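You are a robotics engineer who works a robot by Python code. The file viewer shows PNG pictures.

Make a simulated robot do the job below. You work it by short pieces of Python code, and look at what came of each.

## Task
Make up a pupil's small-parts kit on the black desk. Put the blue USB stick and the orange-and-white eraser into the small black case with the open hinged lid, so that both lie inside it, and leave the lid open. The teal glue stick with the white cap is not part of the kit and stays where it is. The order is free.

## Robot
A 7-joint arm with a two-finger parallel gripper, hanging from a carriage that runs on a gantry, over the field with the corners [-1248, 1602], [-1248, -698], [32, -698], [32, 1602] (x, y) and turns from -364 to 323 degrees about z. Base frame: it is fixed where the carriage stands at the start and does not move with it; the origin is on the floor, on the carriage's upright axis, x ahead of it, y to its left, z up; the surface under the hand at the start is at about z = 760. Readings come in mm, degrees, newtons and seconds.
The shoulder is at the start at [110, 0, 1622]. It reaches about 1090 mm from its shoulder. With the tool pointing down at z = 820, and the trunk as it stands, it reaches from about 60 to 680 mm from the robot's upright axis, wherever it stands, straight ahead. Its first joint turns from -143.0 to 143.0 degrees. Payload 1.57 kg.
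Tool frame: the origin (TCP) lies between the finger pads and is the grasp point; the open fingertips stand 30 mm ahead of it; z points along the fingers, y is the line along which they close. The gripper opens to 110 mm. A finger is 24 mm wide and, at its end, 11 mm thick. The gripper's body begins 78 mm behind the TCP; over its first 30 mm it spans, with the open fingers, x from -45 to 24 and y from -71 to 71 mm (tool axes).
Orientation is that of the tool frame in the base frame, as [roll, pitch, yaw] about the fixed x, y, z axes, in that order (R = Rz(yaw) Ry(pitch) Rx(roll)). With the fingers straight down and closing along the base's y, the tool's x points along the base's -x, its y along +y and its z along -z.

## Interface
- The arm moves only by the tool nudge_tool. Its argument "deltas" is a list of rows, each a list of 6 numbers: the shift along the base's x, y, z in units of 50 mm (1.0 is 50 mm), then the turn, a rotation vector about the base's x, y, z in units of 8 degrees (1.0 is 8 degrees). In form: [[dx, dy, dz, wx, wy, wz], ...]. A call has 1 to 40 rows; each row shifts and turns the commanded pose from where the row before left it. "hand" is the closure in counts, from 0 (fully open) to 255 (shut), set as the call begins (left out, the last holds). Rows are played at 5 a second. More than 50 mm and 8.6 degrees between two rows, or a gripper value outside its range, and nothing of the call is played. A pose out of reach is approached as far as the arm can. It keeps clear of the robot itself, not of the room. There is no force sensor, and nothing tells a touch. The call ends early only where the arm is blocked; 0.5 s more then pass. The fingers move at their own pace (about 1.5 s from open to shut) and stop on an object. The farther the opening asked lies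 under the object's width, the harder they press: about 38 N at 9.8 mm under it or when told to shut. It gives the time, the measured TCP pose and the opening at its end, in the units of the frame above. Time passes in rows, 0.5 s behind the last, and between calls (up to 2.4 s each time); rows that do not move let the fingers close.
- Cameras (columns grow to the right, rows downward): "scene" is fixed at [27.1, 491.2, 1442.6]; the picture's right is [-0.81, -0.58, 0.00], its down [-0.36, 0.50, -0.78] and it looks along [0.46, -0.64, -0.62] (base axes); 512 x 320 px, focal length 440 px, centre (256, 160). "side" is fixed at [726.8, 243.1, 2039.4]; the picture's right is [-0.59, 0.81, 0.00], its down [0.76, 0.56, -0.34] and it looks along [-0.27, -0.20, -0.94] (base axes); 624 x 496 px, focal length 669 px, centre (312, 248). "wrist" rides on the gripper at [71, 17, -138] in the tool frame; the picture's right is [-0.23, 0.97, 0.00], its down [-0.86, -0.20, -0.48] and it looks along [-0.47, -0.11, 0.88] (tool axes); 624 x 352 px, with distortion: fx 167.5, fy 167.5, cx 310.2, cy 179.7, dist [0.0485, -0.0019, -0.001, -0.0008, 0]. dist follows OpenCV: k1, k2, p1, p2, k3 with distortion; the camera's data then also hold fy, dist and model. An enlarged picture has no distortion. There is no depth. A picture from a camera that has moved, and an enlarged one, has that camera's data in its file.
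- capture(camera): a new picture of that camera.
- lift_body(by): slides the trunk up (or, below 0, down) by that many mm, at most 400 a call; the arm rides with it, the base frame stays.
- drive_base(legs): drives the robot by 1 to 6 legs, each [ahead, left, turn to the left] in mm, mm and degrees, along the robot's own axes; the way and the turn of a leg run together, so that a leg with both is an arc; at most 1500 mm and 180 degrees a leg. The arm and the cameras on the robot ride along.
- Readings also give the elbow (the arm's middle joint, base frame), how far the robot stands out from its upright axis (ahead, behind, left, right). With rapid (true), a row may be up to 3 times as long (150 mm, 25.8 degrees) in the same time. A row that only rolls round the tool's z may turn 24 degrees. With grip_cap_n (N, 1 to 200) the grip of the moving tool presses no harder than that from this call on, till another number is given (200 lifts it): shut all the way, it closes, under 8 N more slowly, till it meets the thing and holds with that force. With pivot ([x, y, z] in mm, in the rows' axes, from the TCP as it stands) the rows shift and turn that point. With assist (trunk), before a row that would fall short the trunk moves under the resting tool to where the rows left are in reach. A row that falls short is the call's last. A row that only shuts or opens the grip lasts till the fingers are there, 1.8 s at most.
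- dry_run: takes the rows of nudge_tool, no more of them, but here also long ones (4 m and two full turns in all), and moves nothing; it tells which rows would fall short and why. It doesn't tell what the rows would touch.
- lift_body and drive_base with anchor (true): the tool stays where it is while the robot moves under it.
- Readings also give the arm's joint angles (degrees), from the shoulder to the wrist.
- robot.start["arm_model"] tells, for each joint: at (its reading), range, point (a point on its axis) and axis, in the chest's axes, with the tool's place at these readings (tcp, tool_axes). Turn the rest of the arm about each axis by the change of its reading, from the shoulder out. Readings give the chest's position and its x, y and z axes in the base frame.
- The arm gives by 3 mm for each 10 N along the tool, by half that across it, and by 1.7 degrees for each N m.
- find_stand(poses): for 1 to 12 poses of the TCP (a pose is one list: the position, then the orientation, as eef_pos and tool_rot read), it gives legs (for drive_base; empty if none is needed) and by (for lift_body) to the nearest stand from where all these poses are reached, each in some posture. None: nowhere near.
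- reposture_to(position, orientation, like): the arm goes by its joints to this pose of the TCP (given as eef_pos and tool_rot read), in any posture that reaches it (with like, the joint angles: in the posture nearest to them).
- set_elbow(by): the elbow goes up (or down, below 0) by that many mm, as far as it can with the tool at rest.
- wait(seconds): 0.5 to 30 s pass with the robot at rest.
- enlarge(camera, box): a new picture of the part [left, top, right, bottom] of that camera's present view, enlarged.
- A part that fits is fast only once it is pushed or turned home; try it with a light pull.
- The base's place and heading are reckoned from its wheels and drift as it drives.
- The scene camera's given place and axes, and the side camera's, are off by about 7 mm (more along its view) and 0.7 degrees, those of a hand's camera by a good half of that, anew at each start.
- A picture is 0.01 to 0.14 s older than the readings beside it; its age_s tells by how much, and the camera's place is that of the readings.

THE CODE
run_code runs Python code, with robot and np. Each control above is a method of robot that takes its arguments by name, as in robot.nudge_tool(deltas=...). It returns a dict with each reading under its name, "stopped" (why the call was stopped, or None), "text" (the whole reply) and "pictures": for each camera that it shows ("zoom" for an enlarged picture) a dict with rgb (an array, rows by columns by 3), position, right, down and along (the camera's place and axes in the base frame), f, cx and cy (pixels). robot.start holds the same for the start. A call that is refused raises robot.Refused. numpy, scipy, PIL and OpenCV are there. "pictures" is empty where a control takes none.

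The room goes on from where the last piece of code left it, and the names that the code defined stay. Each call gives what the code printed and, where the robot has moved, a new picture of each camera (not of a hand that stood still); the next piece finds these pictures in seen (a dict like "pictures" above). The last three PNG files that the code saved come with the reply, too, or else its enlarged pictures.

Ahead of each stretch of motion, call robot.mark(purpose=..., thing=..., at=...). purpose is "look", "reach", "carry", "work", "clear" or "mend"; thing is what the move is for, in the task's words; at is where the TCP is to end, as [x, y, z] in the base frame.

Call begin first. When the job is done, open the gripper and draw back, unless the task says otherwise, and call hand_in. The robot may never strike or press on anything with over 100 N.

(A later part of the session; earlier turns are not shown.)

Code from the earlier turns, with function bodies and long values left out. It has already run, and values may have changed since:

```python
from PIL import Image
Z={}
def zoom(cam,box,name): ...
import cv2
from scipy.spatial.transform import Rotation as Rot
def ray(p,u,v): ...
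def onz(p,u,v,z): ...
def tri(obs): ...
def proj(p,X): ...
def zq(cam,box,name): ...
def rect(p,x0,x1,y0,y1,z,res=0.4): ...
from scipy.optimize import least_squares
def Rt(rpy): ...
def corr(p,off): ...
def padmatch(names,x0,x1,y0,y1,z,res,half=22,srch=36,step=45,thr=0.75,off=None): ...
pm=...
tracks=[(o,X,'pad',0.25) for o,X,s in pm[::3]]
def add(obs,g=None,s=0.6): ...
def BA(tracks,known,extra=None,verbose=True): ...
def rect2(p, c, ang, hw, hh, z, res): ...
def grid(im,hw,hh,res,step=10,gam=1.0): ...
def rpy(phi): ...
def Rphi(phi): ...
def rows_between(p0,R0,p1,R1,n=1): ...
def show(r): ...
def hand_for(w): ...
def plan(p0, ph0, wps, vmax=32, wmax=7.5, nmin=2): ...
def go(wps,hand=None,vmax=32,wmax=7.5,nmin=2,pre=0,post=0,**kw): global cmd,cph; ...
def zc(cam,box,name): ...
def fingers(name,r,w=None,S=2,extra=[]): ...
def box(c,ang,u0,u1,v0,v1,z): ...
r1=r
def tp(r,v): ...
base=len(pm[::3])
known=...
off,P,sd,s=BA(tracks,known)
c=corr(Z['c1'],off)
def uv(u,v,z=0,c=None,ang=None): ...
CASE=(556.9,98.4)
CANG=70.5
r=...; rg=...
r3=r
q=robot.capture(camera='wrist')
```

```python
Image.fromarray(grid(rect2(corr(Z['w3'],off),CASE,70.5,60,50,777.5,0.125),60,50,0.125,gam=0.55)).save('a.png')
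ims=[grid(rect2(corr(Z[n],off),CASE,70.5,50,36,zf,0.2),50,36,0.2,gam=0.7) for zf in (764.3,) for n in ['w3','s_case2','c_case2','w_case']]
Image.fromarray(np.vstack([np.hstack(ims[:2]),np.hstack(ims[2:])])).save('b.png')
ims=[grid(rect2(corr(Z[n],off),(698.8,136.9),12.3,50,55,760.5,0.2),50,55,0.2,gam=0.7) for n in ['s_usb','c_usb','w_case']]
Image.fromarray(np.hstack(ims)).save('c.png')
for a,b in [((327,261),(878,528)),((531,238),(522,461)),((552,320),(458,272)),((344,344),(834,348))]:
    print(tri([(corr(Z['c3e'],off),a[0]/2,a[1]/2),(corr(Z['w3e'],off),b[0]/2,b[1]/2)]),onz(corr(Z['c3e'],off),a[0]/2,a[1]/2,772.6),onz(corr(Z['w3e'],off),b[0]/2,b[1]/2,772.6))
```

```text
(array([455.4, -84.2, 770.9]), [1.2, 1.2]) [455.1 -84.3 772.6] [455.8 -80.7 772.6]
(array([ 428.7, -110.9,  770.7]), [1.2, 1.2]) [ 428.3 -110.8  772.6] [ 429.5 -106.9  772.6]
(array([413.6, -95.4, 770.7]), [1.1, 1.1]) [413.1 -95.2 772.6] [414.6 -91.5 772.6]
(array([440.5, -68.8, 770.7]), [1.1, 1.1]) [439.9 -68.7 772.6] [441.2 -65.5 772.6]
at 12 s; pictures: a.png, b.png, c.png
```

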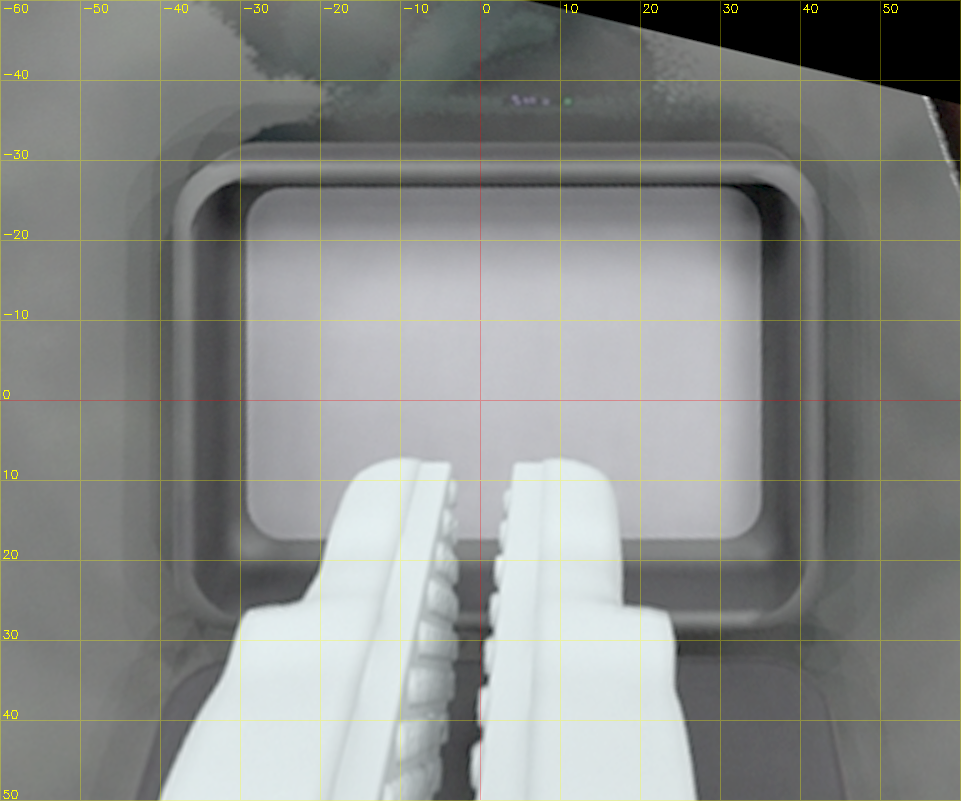

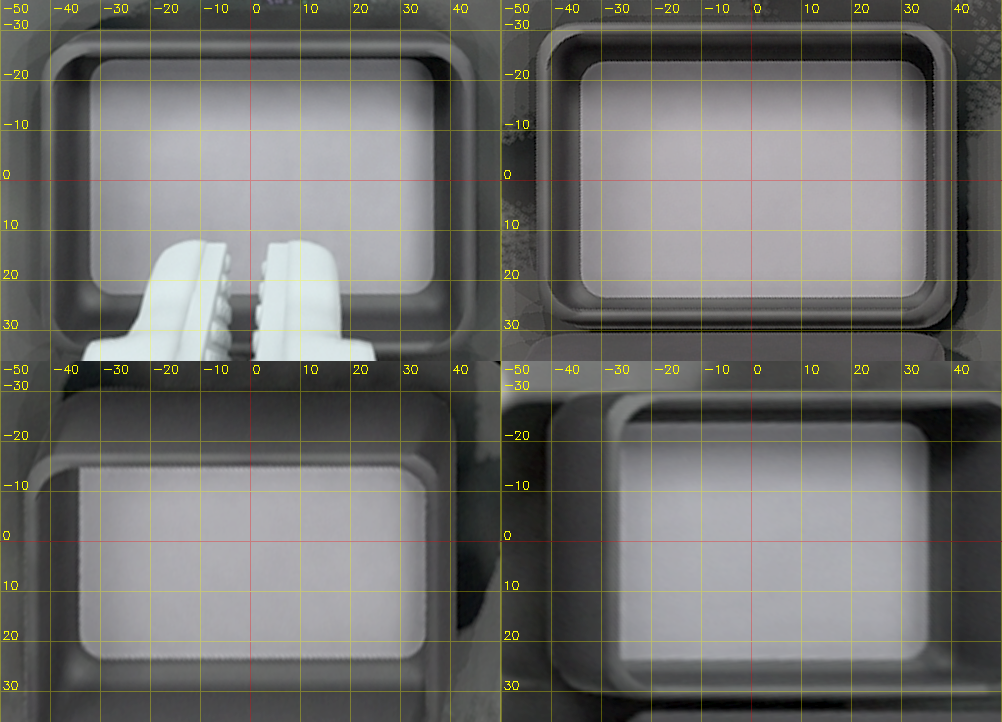

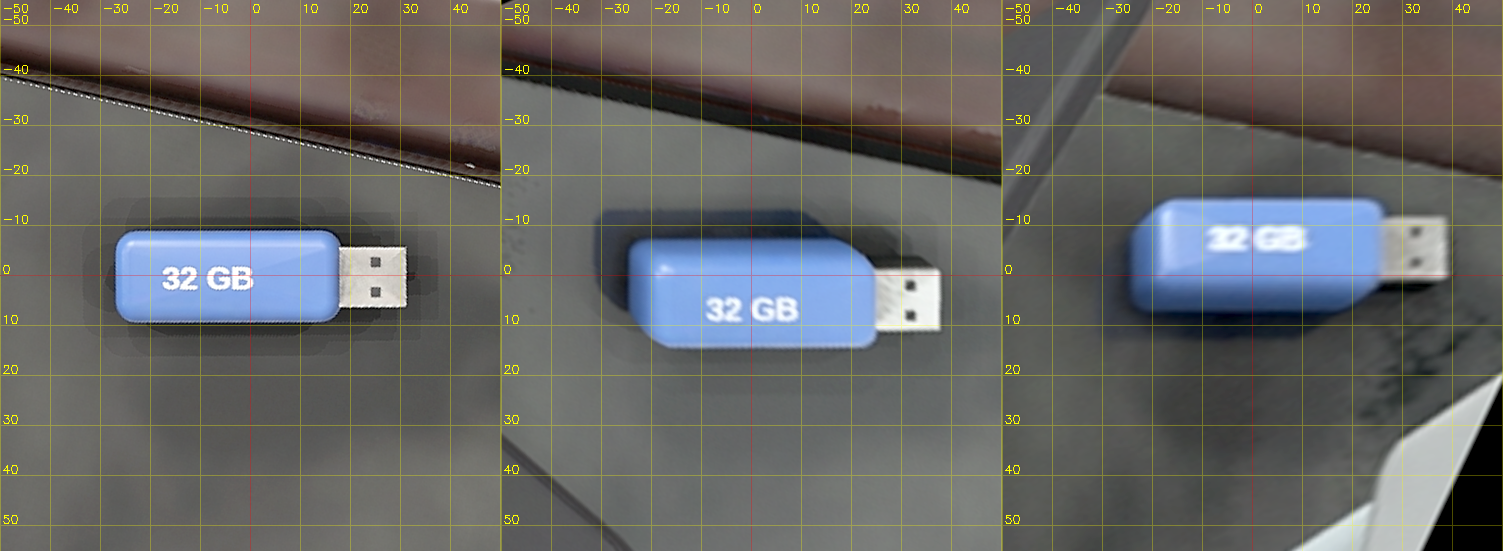

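```python
USB=np.array([698.6,136.8]);ER=np.array([426.8,-97.0])
cmd=np.array([uv(0,14)[0],uv(0,14)[1],830.]);cph=70.5
robot.mark(purpose='reach',thing='blue USB stick',at=[698.6,136.8,792])
r=go([(581,97,868,74),(612,108,884,82),(662,125,873,95),(698.6,136.8,818,102.3)],hand=hand_for(36),grip_cap_n=200,vmax=28)
r4=r
zc('wrist',[265,120,375,190],'w4');zc('scene',[55,175,140,238],'c4')
U=[box(USB,12.3,-26.6,17.8,-9,9,767)]
fingers('w4',r4,extra=U);fingers('c4',r4,extra=U)
```

```text
{'stopped': None, 'time': 14.8, 'eef_pos': [696.7, 136.9, 817.2], 'tool_rot': [179.8, -0.3, -167.8], 'grip_width': 35.3, 'joint angles': [-43.2, 19.3, 19.1, 4.4, 19.6, -27.3, -5.6], 'elbow': [496.5, 112.3, 1163.9], 'chest position': [-0.6, -0.5, 1427.2]}
rows 9 err [-1.9  0.1 -0.8]
at 15 s; pictures: scene, wrist, side, w4_o.png, c4_o.png
```

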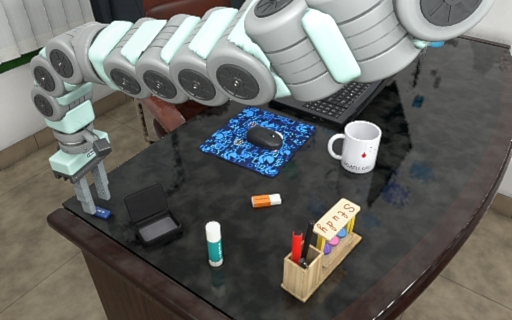

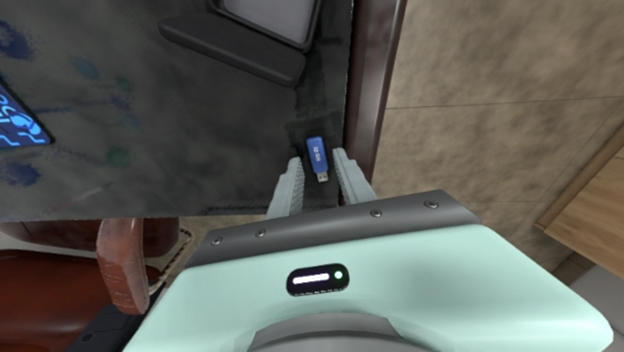

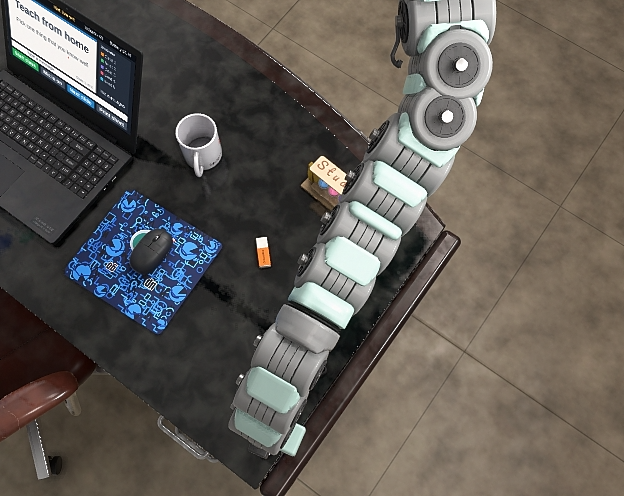

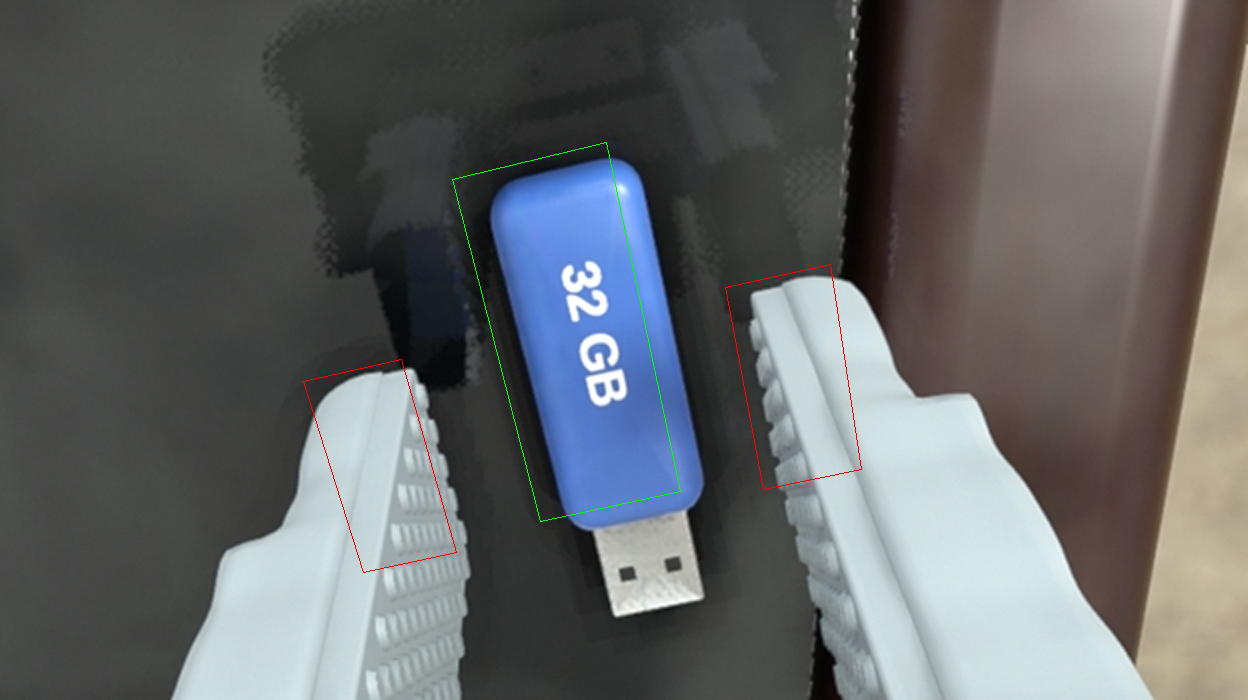

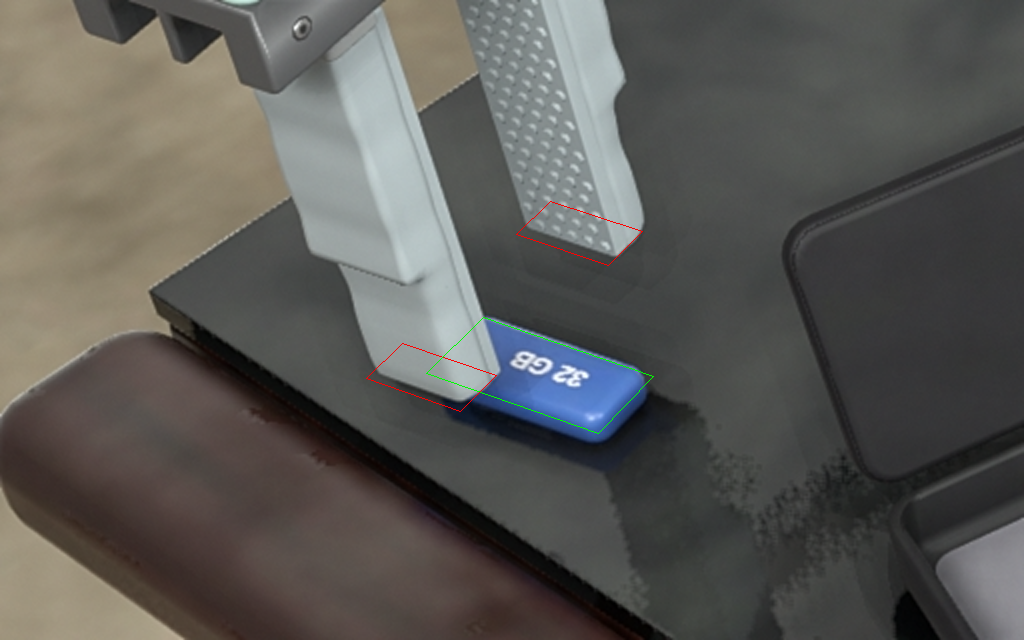

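```python
r0=robot.start
for n,r_ in [('w_grip',r0),('w1',r1),('w2',rg),('w3',r3),('w4',r4)]:
    R=Rt(r_['tool_rot']);p=Z[n]
    print(n,R.T@(p['position']-np.array(r_['eef_pos'])),np.round(R.T@p['along'],4).tolist(),np.round(R.T@p['right'],4).tolist())
for n,r_ in [('r0',r0),('r1',r1),('r3',r3),('r4',r4)]:
    R=Rt(r_['tool_rot']);p=r_['pictures']['wrist']
    print(n,R.T@(p['position']-np.array(r_['eef_pos'])),np.round(R.T@p['along'],4).tolist(),np.round(R.T@p['right'],4).tolist())
print(seen['wrist']['position'],Z['w4']['position'],r4['pictures']['wrist']['position'],robot.capture(camera='wrist')['pictures']['wrist']['position'])
```

```text
w_grip [  71.8   17.1 -139.4] [-0.4647, -0.1093, 0.8786] [-0.2282, 0.9736, 0.0004]
w1 [  72.9   15.9 -137.8] [-0.467, -0.1104, 0.8774] [-0.229, 0.9734, 0.0005]
w2 [  73.8   17.3 -137.8] [-0.4649, -0.1105, 0.8784] [-0.2279, 0.9737, 0.002]
w3 [  72.5   18.1 -138.9] [-0.4669, -0.1117, 0.8772] [-0.2305, 0.9731, 0.0012]
w4 [  71.7   17.9 -139. ] [-0.4662, -0.1085, 0.878] [-0.227, 0.9739, -0.0002]
r0 [  71.8   17.1 -139.4] [-0.4647, -0.1093, 0.8786] [-0.2282, 0.9736, 0.0004]
Traceback (most recent call last):
  File "code19", line 7, in <module>
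    R=Rt(r_['tool_rot']);p=r_['pictures']['wrist']
                           ~~~~~~~~~~~~~~^^^^^^^^^
KeyError: 'wrist'
at 15 s; pictures: none, as the robot has not moved
```

```python
R0=Rt([180,0,180]);p=Z['w_grip']
Bn=R0.T@np.stack([p['right'],p['down'],p['along']],1);U_,_,Vt=np.linalg.svd(Bn);Bn=U_@Vt
def toolcam(name,x):
    p=dict(Z[name]);B=Bn@Rot.from_rotvec(np.radians(x[3:6])).as_matrix()
    p['position']=np.array(x[:3]);p['right'],p['down'],p['along']=B.T;return p
obs=[('w1',206/2,426/2,[11.7,-40.9,30]),('w1',974/2,253/2,[11.7,40.9,30]),
     ('w2',290/2,406/2,[11.7,-31.5,30]),('w2',882/2,274/2,[11.7,31.5,30]),
     ('w4',414/2,368/2,[11.7,-18.5,30]),('w4',752/2,294/2,[11.7,18.5,30]),
     ('w_grip',782/2,183/2,[0,55.7,30]),('w_grip',346/2,278/2,[0,-55.7,30])]
xp=np.concatenate([np.array([72,17,-138.5])+Bn@off['wrist'][:3],off['wrist'][3:]])
def res(x):
    return np.concatenate([(proj(toolcam(n,x),X)-[u,v])*185/Z[n]['f']/(0.25 if n!='w_grip' else 0.7) for n,u,v,X in obs]+[(x-xp)/[2,2,2,.1,.1,.1]])
s=least_squares(res,xp);XM=s.x;print(xp,np.round(XM,2).tolist(),s.fun)
def worldcam(name,T,R):
    p=toolcam(name,XM);q=dict(p);q['position']=T+R@p['position']
    for k in ['right','down','along']: q[k]=R@p[k]
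    return q
def pose(r,name):
    # mean of the pose reading and of the one behind the picture
    p=Z[name];B=np.stack([p['right'],p['down'],p['along']],1);U_,_,Vt=np.linalg.svd(B);Rc=U_@Vt@Bn.T
    R=Rot.from_matrix([Rc,Rt(r['tool_rot'])]).mean().as_matrix()
    return (np.array(r['eef_pos'])+p['position']-R@np.array([72,17,-138.5]))/2,R
T,R=pose(r4,'w4');print(T,Rot.from_matrix(R).as_euler('xyz',degrees=True))
c=worldcam('w4',T,R)
Image.fromarray(grid(rect2(c,USB,12.3,40,25,767.5,0.1),40,25,0.1)).save('a.png')
print('hole mid',tri([(c,650/2,569/2),(corr(Z['c_usb'],off),204,137),(corr(Z['s_usb'],off),275,317)]),onz(c,650/2,569/2,767.3))
print('holes',np.linalg.norm(onz(c,627/2,573/2,767.3)-onz(c,673/2,564/2,767.3)))
T3,R3=pose(r3,'w3');c3=worldcam('w3',T3,R3)
Image.fromarray(grid(rect2(c3,CASE,70.5,60,50,777.7,0.125),60,50,0.125,gam=0.55)).save('b.png')
```

```text
[  72.7   10.5 -140.1   -0.4   -0.3   -0. ] [73.81, 9.71, -141.62, -0.37, -0.36, -0.03] [-0.3 -0.5  0.3  0.2 -0.2  0.1  0.   0.1  0.1  0.3 -0.1 -0.2 -0.1  0.2  0.3 -0.2  0.6 -0.4 -0.8  0.  -0.1  0.2]
[696.8 137.4 817.4] [ 179.8   -0.3 -167.8]
hole mid (array([723.3, 143.1, 768.9]), [1.1, 0.8, 0.6]) [724.6 144.2 767.3]
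holes 6.017303688334114
at 15 s; pictures: a.png, b.png
```

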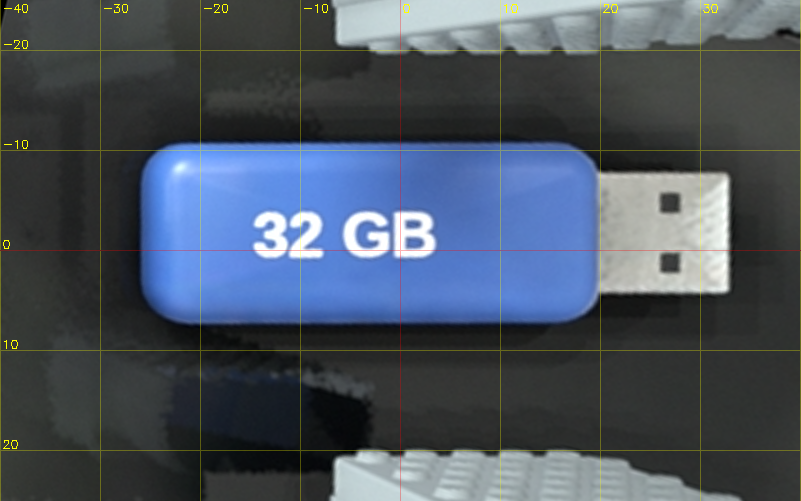

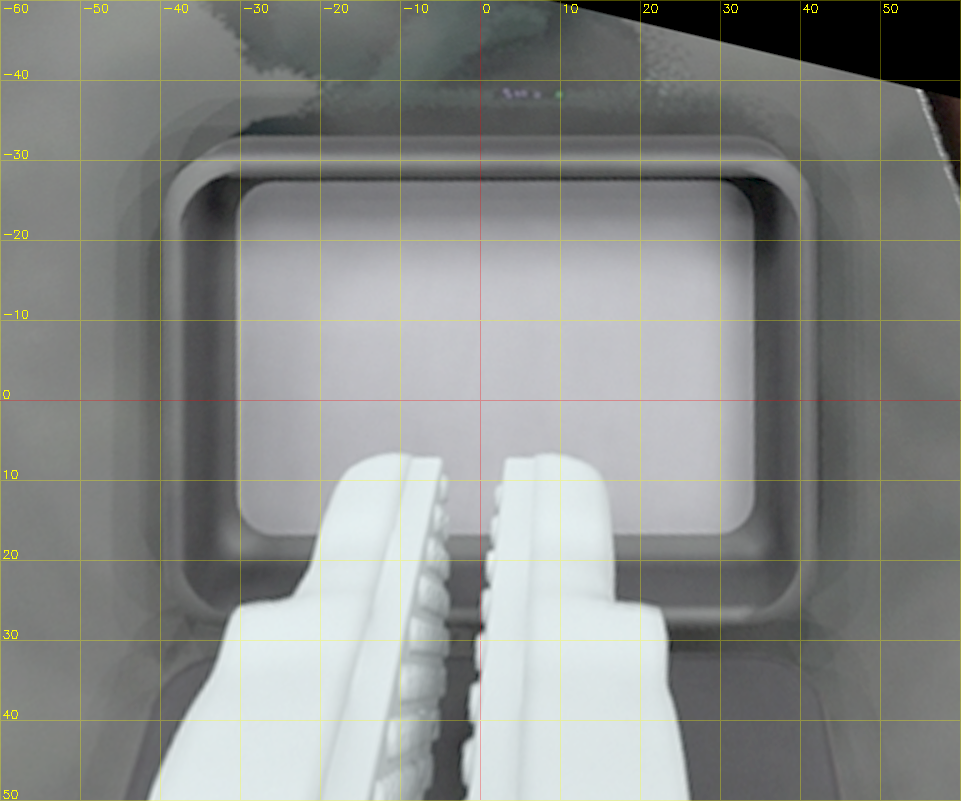

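```python
cmd=T.copy();cph=102.2
robot.mark(purpose='reach',thing='blue USB stick',at=[699.5,138.7,792.2])
r=go([(699.5,138.7,792.2,102.3)],vmax=13)
if r['stopped'] is None:
    r=robot.nudge_tool(deltas=[[0]*6],hand=hand_for(13));show(r);r5=r
    zc('wrist',[265,120,375,190],'w5');zc('scene',[55,180,140,233],'c5')
    if 14.5<r['grip_width']<19.5:
        robot.mark(purpose='carry',thing='blue USB stick',at=uv(-2,1,796.5).round(1).tolist())
        r=go([(698,136,808,102.3)],vmax=12);r6=r
        zc('wrist',[265,120,375,190],'w6');zc('scene',[55,180,140,233],'c6')
        Image.fromarray(np.hstack([Z['w5']['rgb'],Z['w6']['rgb']])).save('a.png')
        Image.fromarray(cv2.resize(np.hstack([Z['c5']['rgb'],Z['c6']['rgb']]),None,fx=1.5,fy=1.5,interpolation=cv2.INTER_CUBIC)).save('b.png')
```

```text
{'stopped': None, 'time': 15.9, 'eef_pos': [699.5, 137.0, 790.0], 'tool_rot': [179.9, -0.1, -167.9], 'grip_width': 35.3, 'joint angles': [-35.3, 21.0, 13.8, 1.5, 12.9, -24.1, -5.7], 'elbow': [508.6, 115.8, 1166.5], 'chest position': [-0.4, -0.5, 1427.2]}
rows 3 err [ 0.  -1.7 -2.2]
{'stopped': None, 'time': 16.8, 'eef_pos': [699.7, 137.1, 790.1], 'tool_rot': [179.9, -0.1, -167.9], 'grip_width': 17.3, 'joint angles': [-35.3, 21.0, 13.8, 1.5, 12.8, -24.1, -5.7], 'elbow': [508.6, 115.8, 1166.5], 'chest position': [-0.4, -0.5, 1427.2]}
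{'stopped': None, 'time': 17.8, 'eef_pos': [697.8, 134.5, 808.0], 'tool_rot': [179.9, -0.1, -167.9], 'grip_width': 17.3, 'joint angles': [-43.0, 20.3, 18.7, 2.6, 17.8, -25.7, -7.1], 'elbow': [498.1, 117.2, 1166.3], 'chest position': [-0.1, -0.1, 1425.8]}
rows 3 err [-0.2 -1.5  0. ]
at 18 s; pictures: scene, wrist, side, a.png, b.png
```

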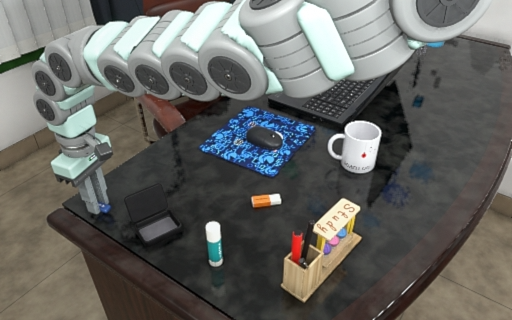

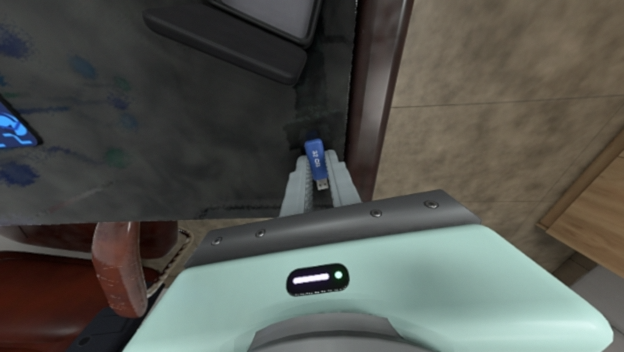

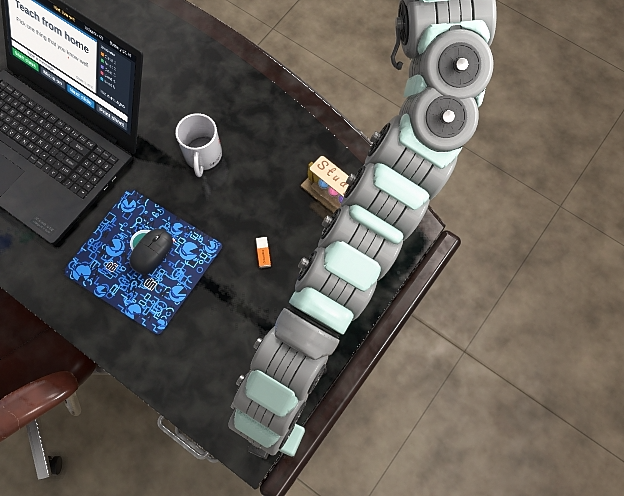

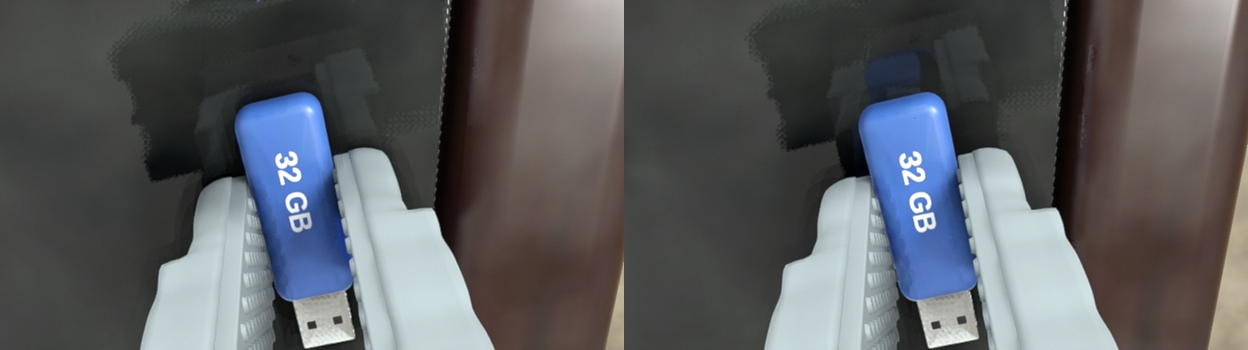

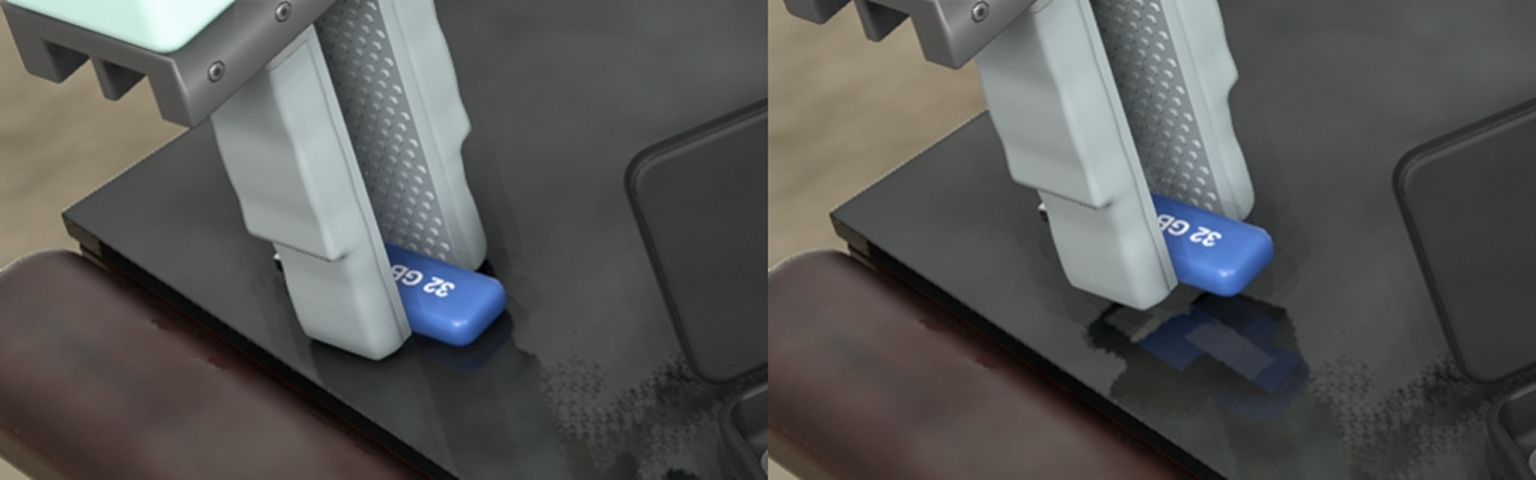

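```python
cmd=np.array([697.9,135.2,808.0]);cph=102.2
h=uv(-1,0.5,818)
r=go([(689,131,856,107),(650,120,882,124),(598,107,882,146),(565,99,858,158),(h[0],h[1],h[2],160.5)],vmax=24,wmax=7)
r7=r
zc('wrist',[255,110,385,200],'w7');zc('scene',[110,175,196,252],'c7')
T,R=pose(r7,'w7');print(T,Rot.from_matrix(R).as_euler('xyz',degrees=True))
def tocase(X):
    a=np.radians(CANG);d=np.array(X)[:2]-CASE;return np.array([d@[np.cos(a),np.sin(a)],d@[np.sin(a),-np.cos(a)],X[2]])
print('tip centre in case',tocase(T+R@[0,0,30]))
Image.fromarray(grid(rect2(worldcam('w7',T,R),CASE,70.5,60,50,777.7,0.125),60,50,0.125,gam=0.6)).save('a.png')
fingers('c7',r7,extra=[box(CASE,CANG,-38,38,-27,27,777.7)])
```

```text
{'stopped': None, 'time': 20.8, 'eef_pos': [555.3, 97.6, 816.9], 'tool_rot': [180.0, 0.1, -109.9], 'grip_width': 17.3, 'joint angles': [-38.9, 4.1, 29.3, 22.1, 58.5, -33.9, -32.6], 'elbow': [381.2, -36.8, 1102.7], 'chest position': [-0.0, -0.1, 1426.0]}
rows 13 err [-1.7  0.3 -1.1]
[555.9  98.2 816.6] [ 179.9    0.1 -109.7]
tip centre in case [ -0.5  -0.9 786.6]
at 21 s; pictures: scene, wrist, side, a.png, c7_o.png
```

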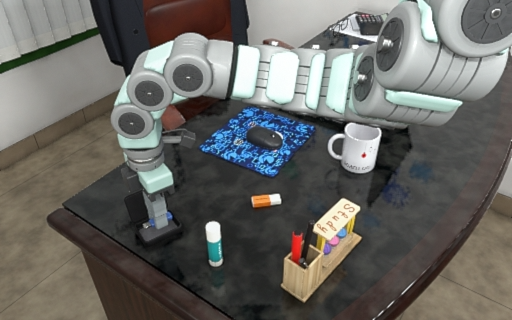

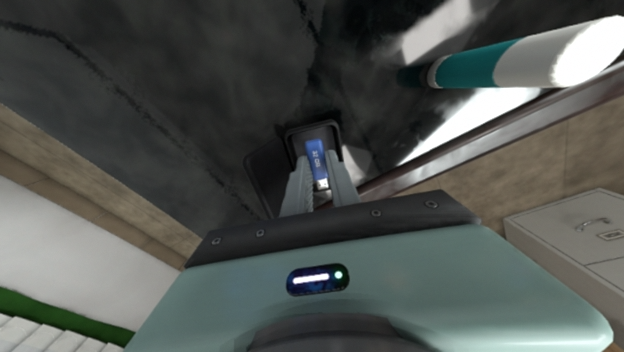

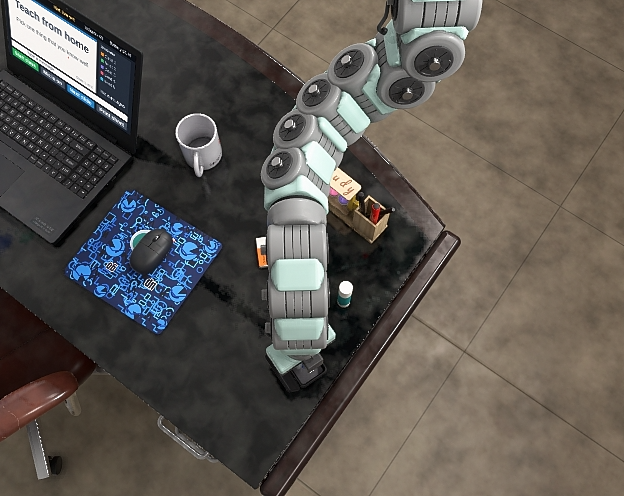

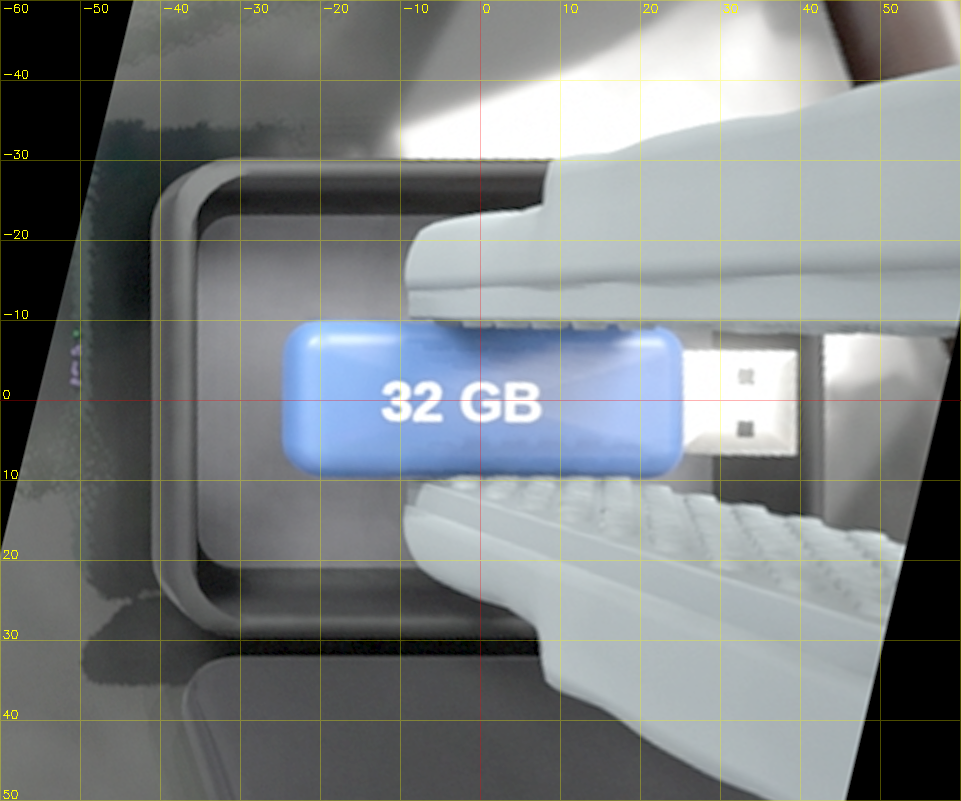

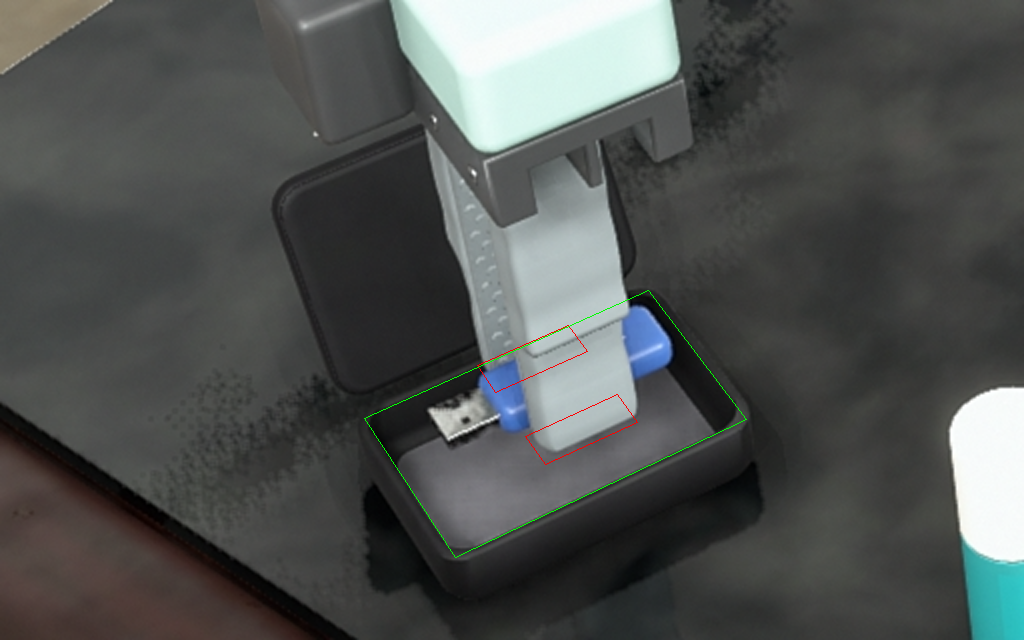

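```python
cmd=T.copy();cph=160.3
t=uv(-0.5,0.8,795.0)
d=(t-cmd)/50
rows=[list(d*f)+[0,0,0.2/8*f] for f in (0.25,0.35,0.25,0.11,0.04)]
r=robot.nudge_tool(deltas=rows);show(r);r8=r;cmd=t;cph=160.5
print('in case',tocase(r['eef_pos']))
zc('wrist',[255,110,385,200],'w8');zc('scene',[110,175,196,252],'c8')
if r['stopped'] is None and abs(r['eef_pos'][2]-794)<2.2:
    robot.mark(purpose='clear',thing='blue USB stick',at=uv(-0.5,0,815).round(1).tolist())
    r=go([tuple(uv(-0.5,0,815))+(160.5,)],hand=hand_for(24.5),pre=3,vmax=12);r9=r
    zc('wrist',[255,110,385,200],'w9');zc('scene',[110,175,196,252],'c9')
    T,R=pose(r9,'w9');print('tip centre in case',tocase(T+R@[0,0,30]))
    Image.fromarray(grid(rect2(worldcam('w9',T,R),CASE,70.5,60,50,772,0.125),60,50,0.125,gam=0.6)).save('a.png')
    Image.fromarray(cv2.resize(np.hstack([Z['c8']['rgb'],Z['c9']['rgb']]),None,fx=1.5,fy=1.5,interpolation=cv2.INTER_CUBIC)).save('b.png')
```

```text
{'stopped': None, 'time': 22.0, 'eef_pos': [557.4, 96.7, 795.2], 'tool_rot': [-179.9, -0.2, -109.3], 'grip_width': 17.3, 'joint angles': [-41.6, 3.9, 28.6, 20.9, 56.0, -32.8, -34.7], 'elbow': [378.3, -32.4, 1091.2], 'chest position': [0.1, -0.1, 1426.0]}
in case [ -1.4   1.  795.2]
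{'stopped': None, 'time': 24.0, 'eef_pos': [556.1, 96.0, 817.0], 'tool_rot': [-179.8, -0.2, -109.3], 'grip_width': 24.3, 'joint angles': [-39.0, 4.2, 29.0, 22.1, 57.4, -33.9, -33.2], 'elbow': [387.2, -37.3, 1101.9], 'chest position': [0.1, -0.1, 1426.0]}
rows 6 err [-0.6 -1.9  2. ]
tip centre in case [ -1.    0.8 786.5]
at 24 s; pictures: scene, wrist, side, a.png, b.png
```

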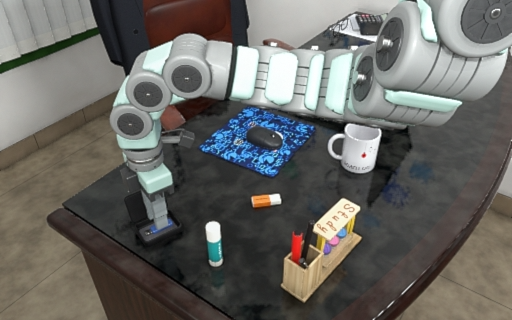

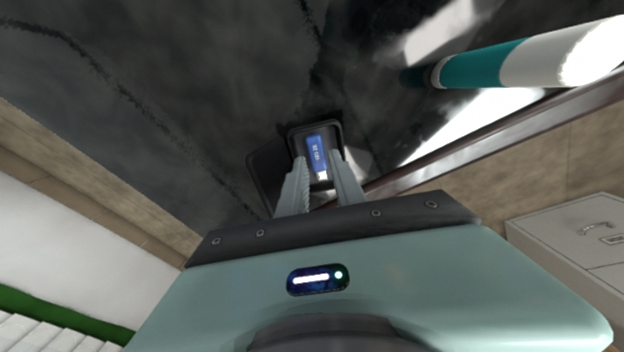

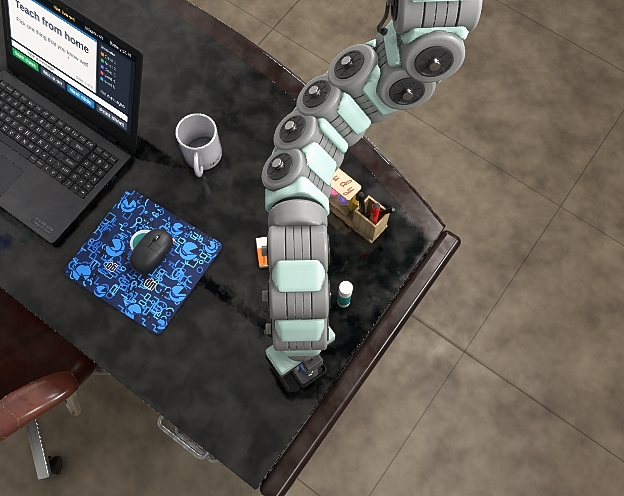

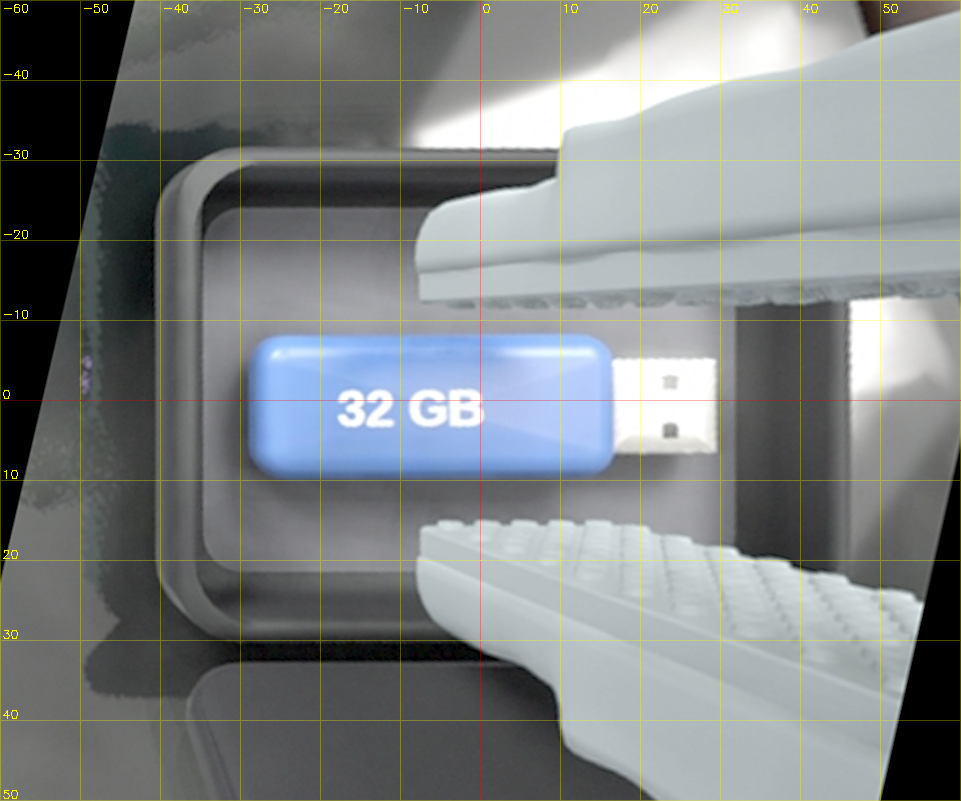

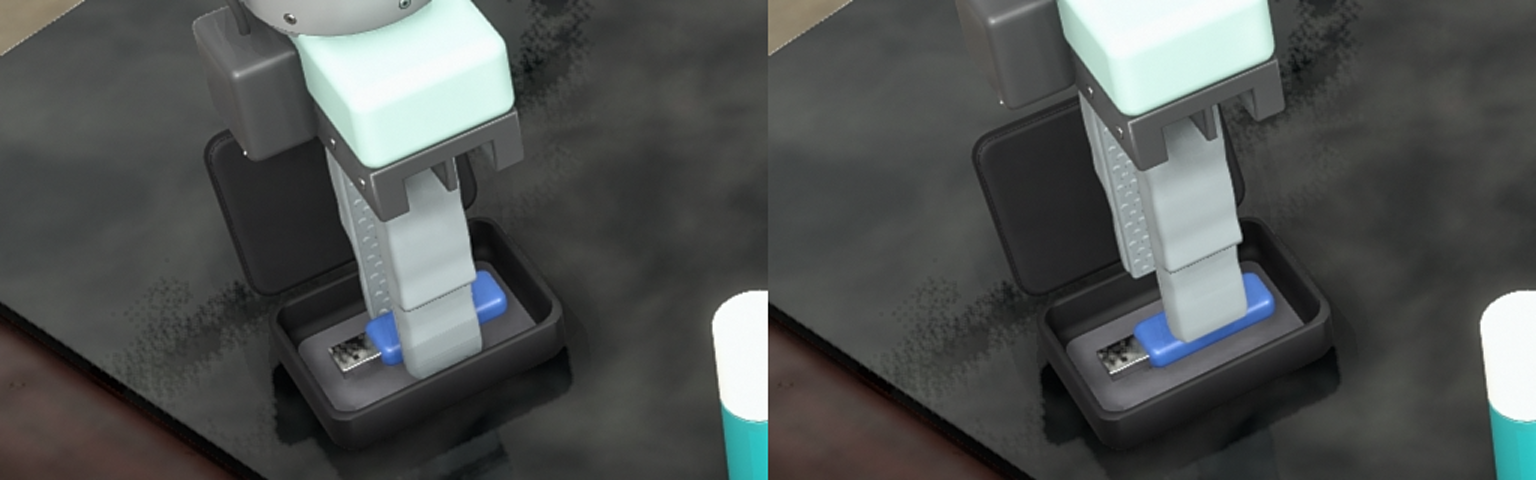

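```python
def go_uv(pts,**kw):
    global cmd
    Q=np.array([cmd]+[uv(*p) for p in pts]);rows=[list(d/50)+[0,0,0] for d in np.diff(Q,axis=0)]
    r=robot.nudge_tool(deltas=rows,**kw);show(r);cmd=Q[-1];print('in case',tocase(r['eef_pos']));return r
cmd=uv(-1,0.7,816.3)
robot.mark(purpose='work',thing='blue USB stick',at=uv(-1,-22.7,796.5).round(1).tolist())
r=go_uv([(-1,-7,816.3),(-1,-21,816.3),(-1,-34,816),(-1,-40,814.5),(-1,-41.5,811),(-1,-41.7,805),(-1,-41.7,799.5),(-1,-41.5,797),(-1,-39,796.5),(-1,-34,796.5),(-1,-28.5,796.5),(-1,-24.5,796.5),(-1,-22.7,796.5)],hand=hand_for(38.5));r10=r
zc('wrist',[240,110,370,200],'w10');zc('scene',[110,175,196,252],'c10')
T,R=pose(r10,'w10');print('tip centre in case',tocase(T+R@[0,0,30]))
Image.fromarray(grid(rect2(worldcam('w10',T,R),CASE,70.5,60,50,772,0.125),60,50,0.125,gam=0.6)).save('a.png')
fingers('c10',r10,extra=[box(CASE,CANG,-38,38,-27,27,777.7)])
```

```text
{'stopped': None, 'time': 26.9, 'eef_pos': [536.1, 105.3, 795.9], 'tool_rot': [180.0, 0.0, -109.2], 'grip_width': 38.2, 'joint angles': [-40.5, 3.0, 28.5, 22.4, 57.1, -32.9, -30.5], 'elbow': [371.1, -38.6, 1092.6], 'chest position': [0.6, -0.4, 1427.4]}
in case [ -0.4 -21.9 795.9]
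tip centre in case [  0.5 -22.2 765.1]
at 27 s; pictures: scene, wrist, side, a.png, c10_o.png
```

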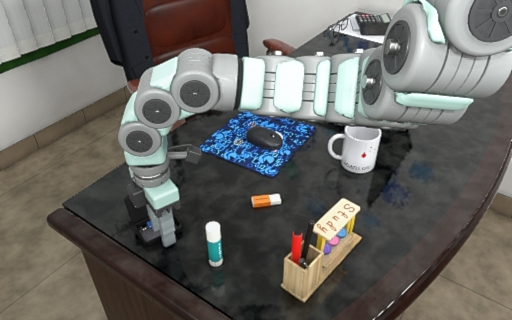

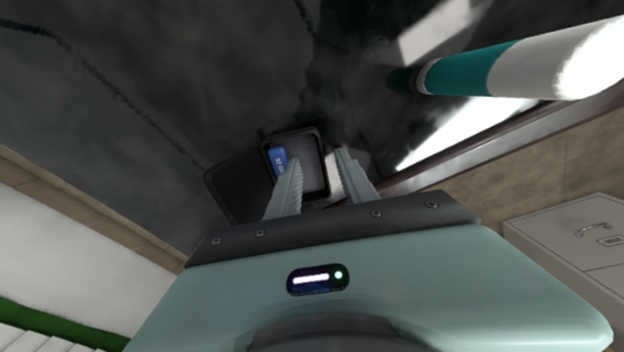

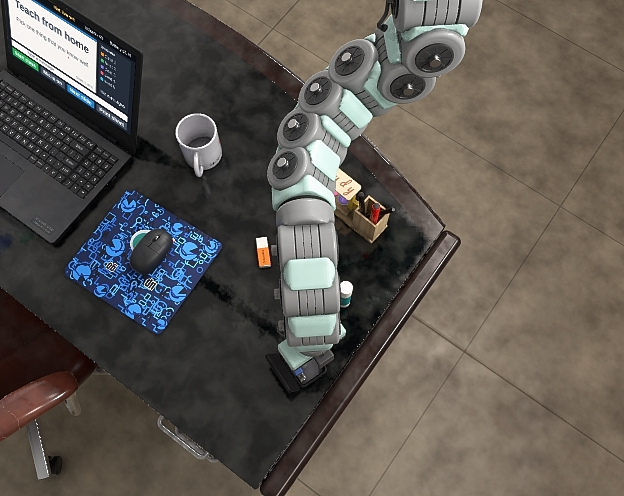

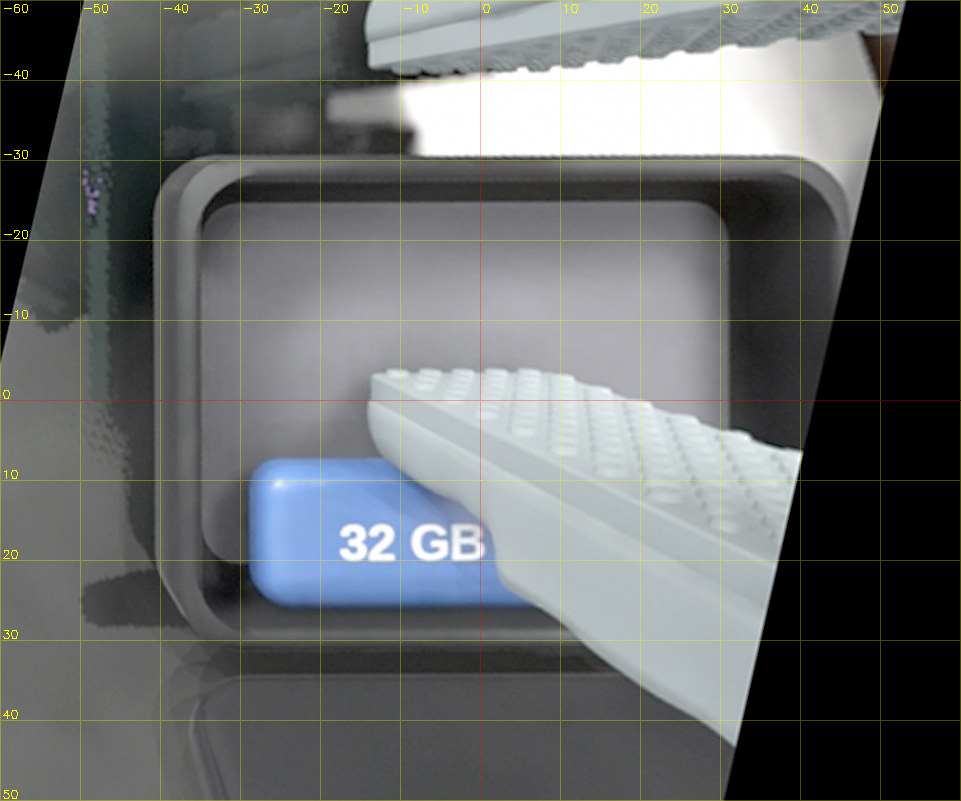

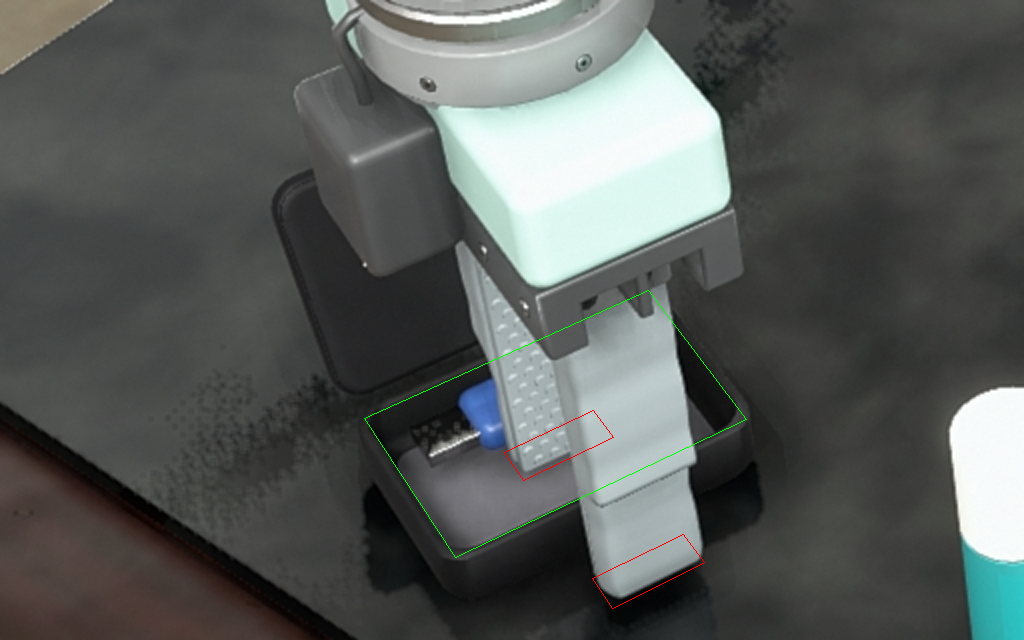

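```python
cmd=uv(-0.3,-22.3,795.8);cph=160.7
robot.mark(purpose='mend',thing='orange-and-white eraser',at=[426.8,-97.0,793])
a=uv(-0.5,-25,808);b=uv(-6,-27,830)
r=go([tuple(a)+(160.7,),tuple(b)+(160,),(490,15,846,149),(436,-80,834,136.5),(426.8,-97.0,818,134.7)],vmax=28);r11=r
zc('wrist',[255,110,385,200],'w11');zc('scene',[225,170,310,223],'c11')
T,R=pose(r11,'w11');print(T,Rot.from_matrix(R).as_euler('xyz',degrees=True))
Image.fromarray(grid(rect2(worldcam('w11',T,R),ER,44.7,45,30,772.6,0.1),45,30,0.1)).save('a.png')
fingers('c11',r11,extra=[box(ER,44.7,-31,31,-11,11,772.6)])
```

```text
{'stopped': None, 'time': 29.6, 'eef_pos': [427.0, -98.6, 818.7], 'tool_rot': [179.9, 0.1, -135.1], 'grip_width': 38.2, 'joint angles': [10.4, -0.9, 29.9, 31.7, 63.7, -35.1, -22.7], 'elbow': [224.1, -181.9, 1094.8], 'chest position': [-0.3, -0.8, 1426.7]}
rows 11 err [ 0.2 -1.6  0.7]
[427.2 -97.  818.5] [ 179.9    0.1 -135.1]
at 30 s; pictures: scene, wrist, side, a.png, c11_o.png
```

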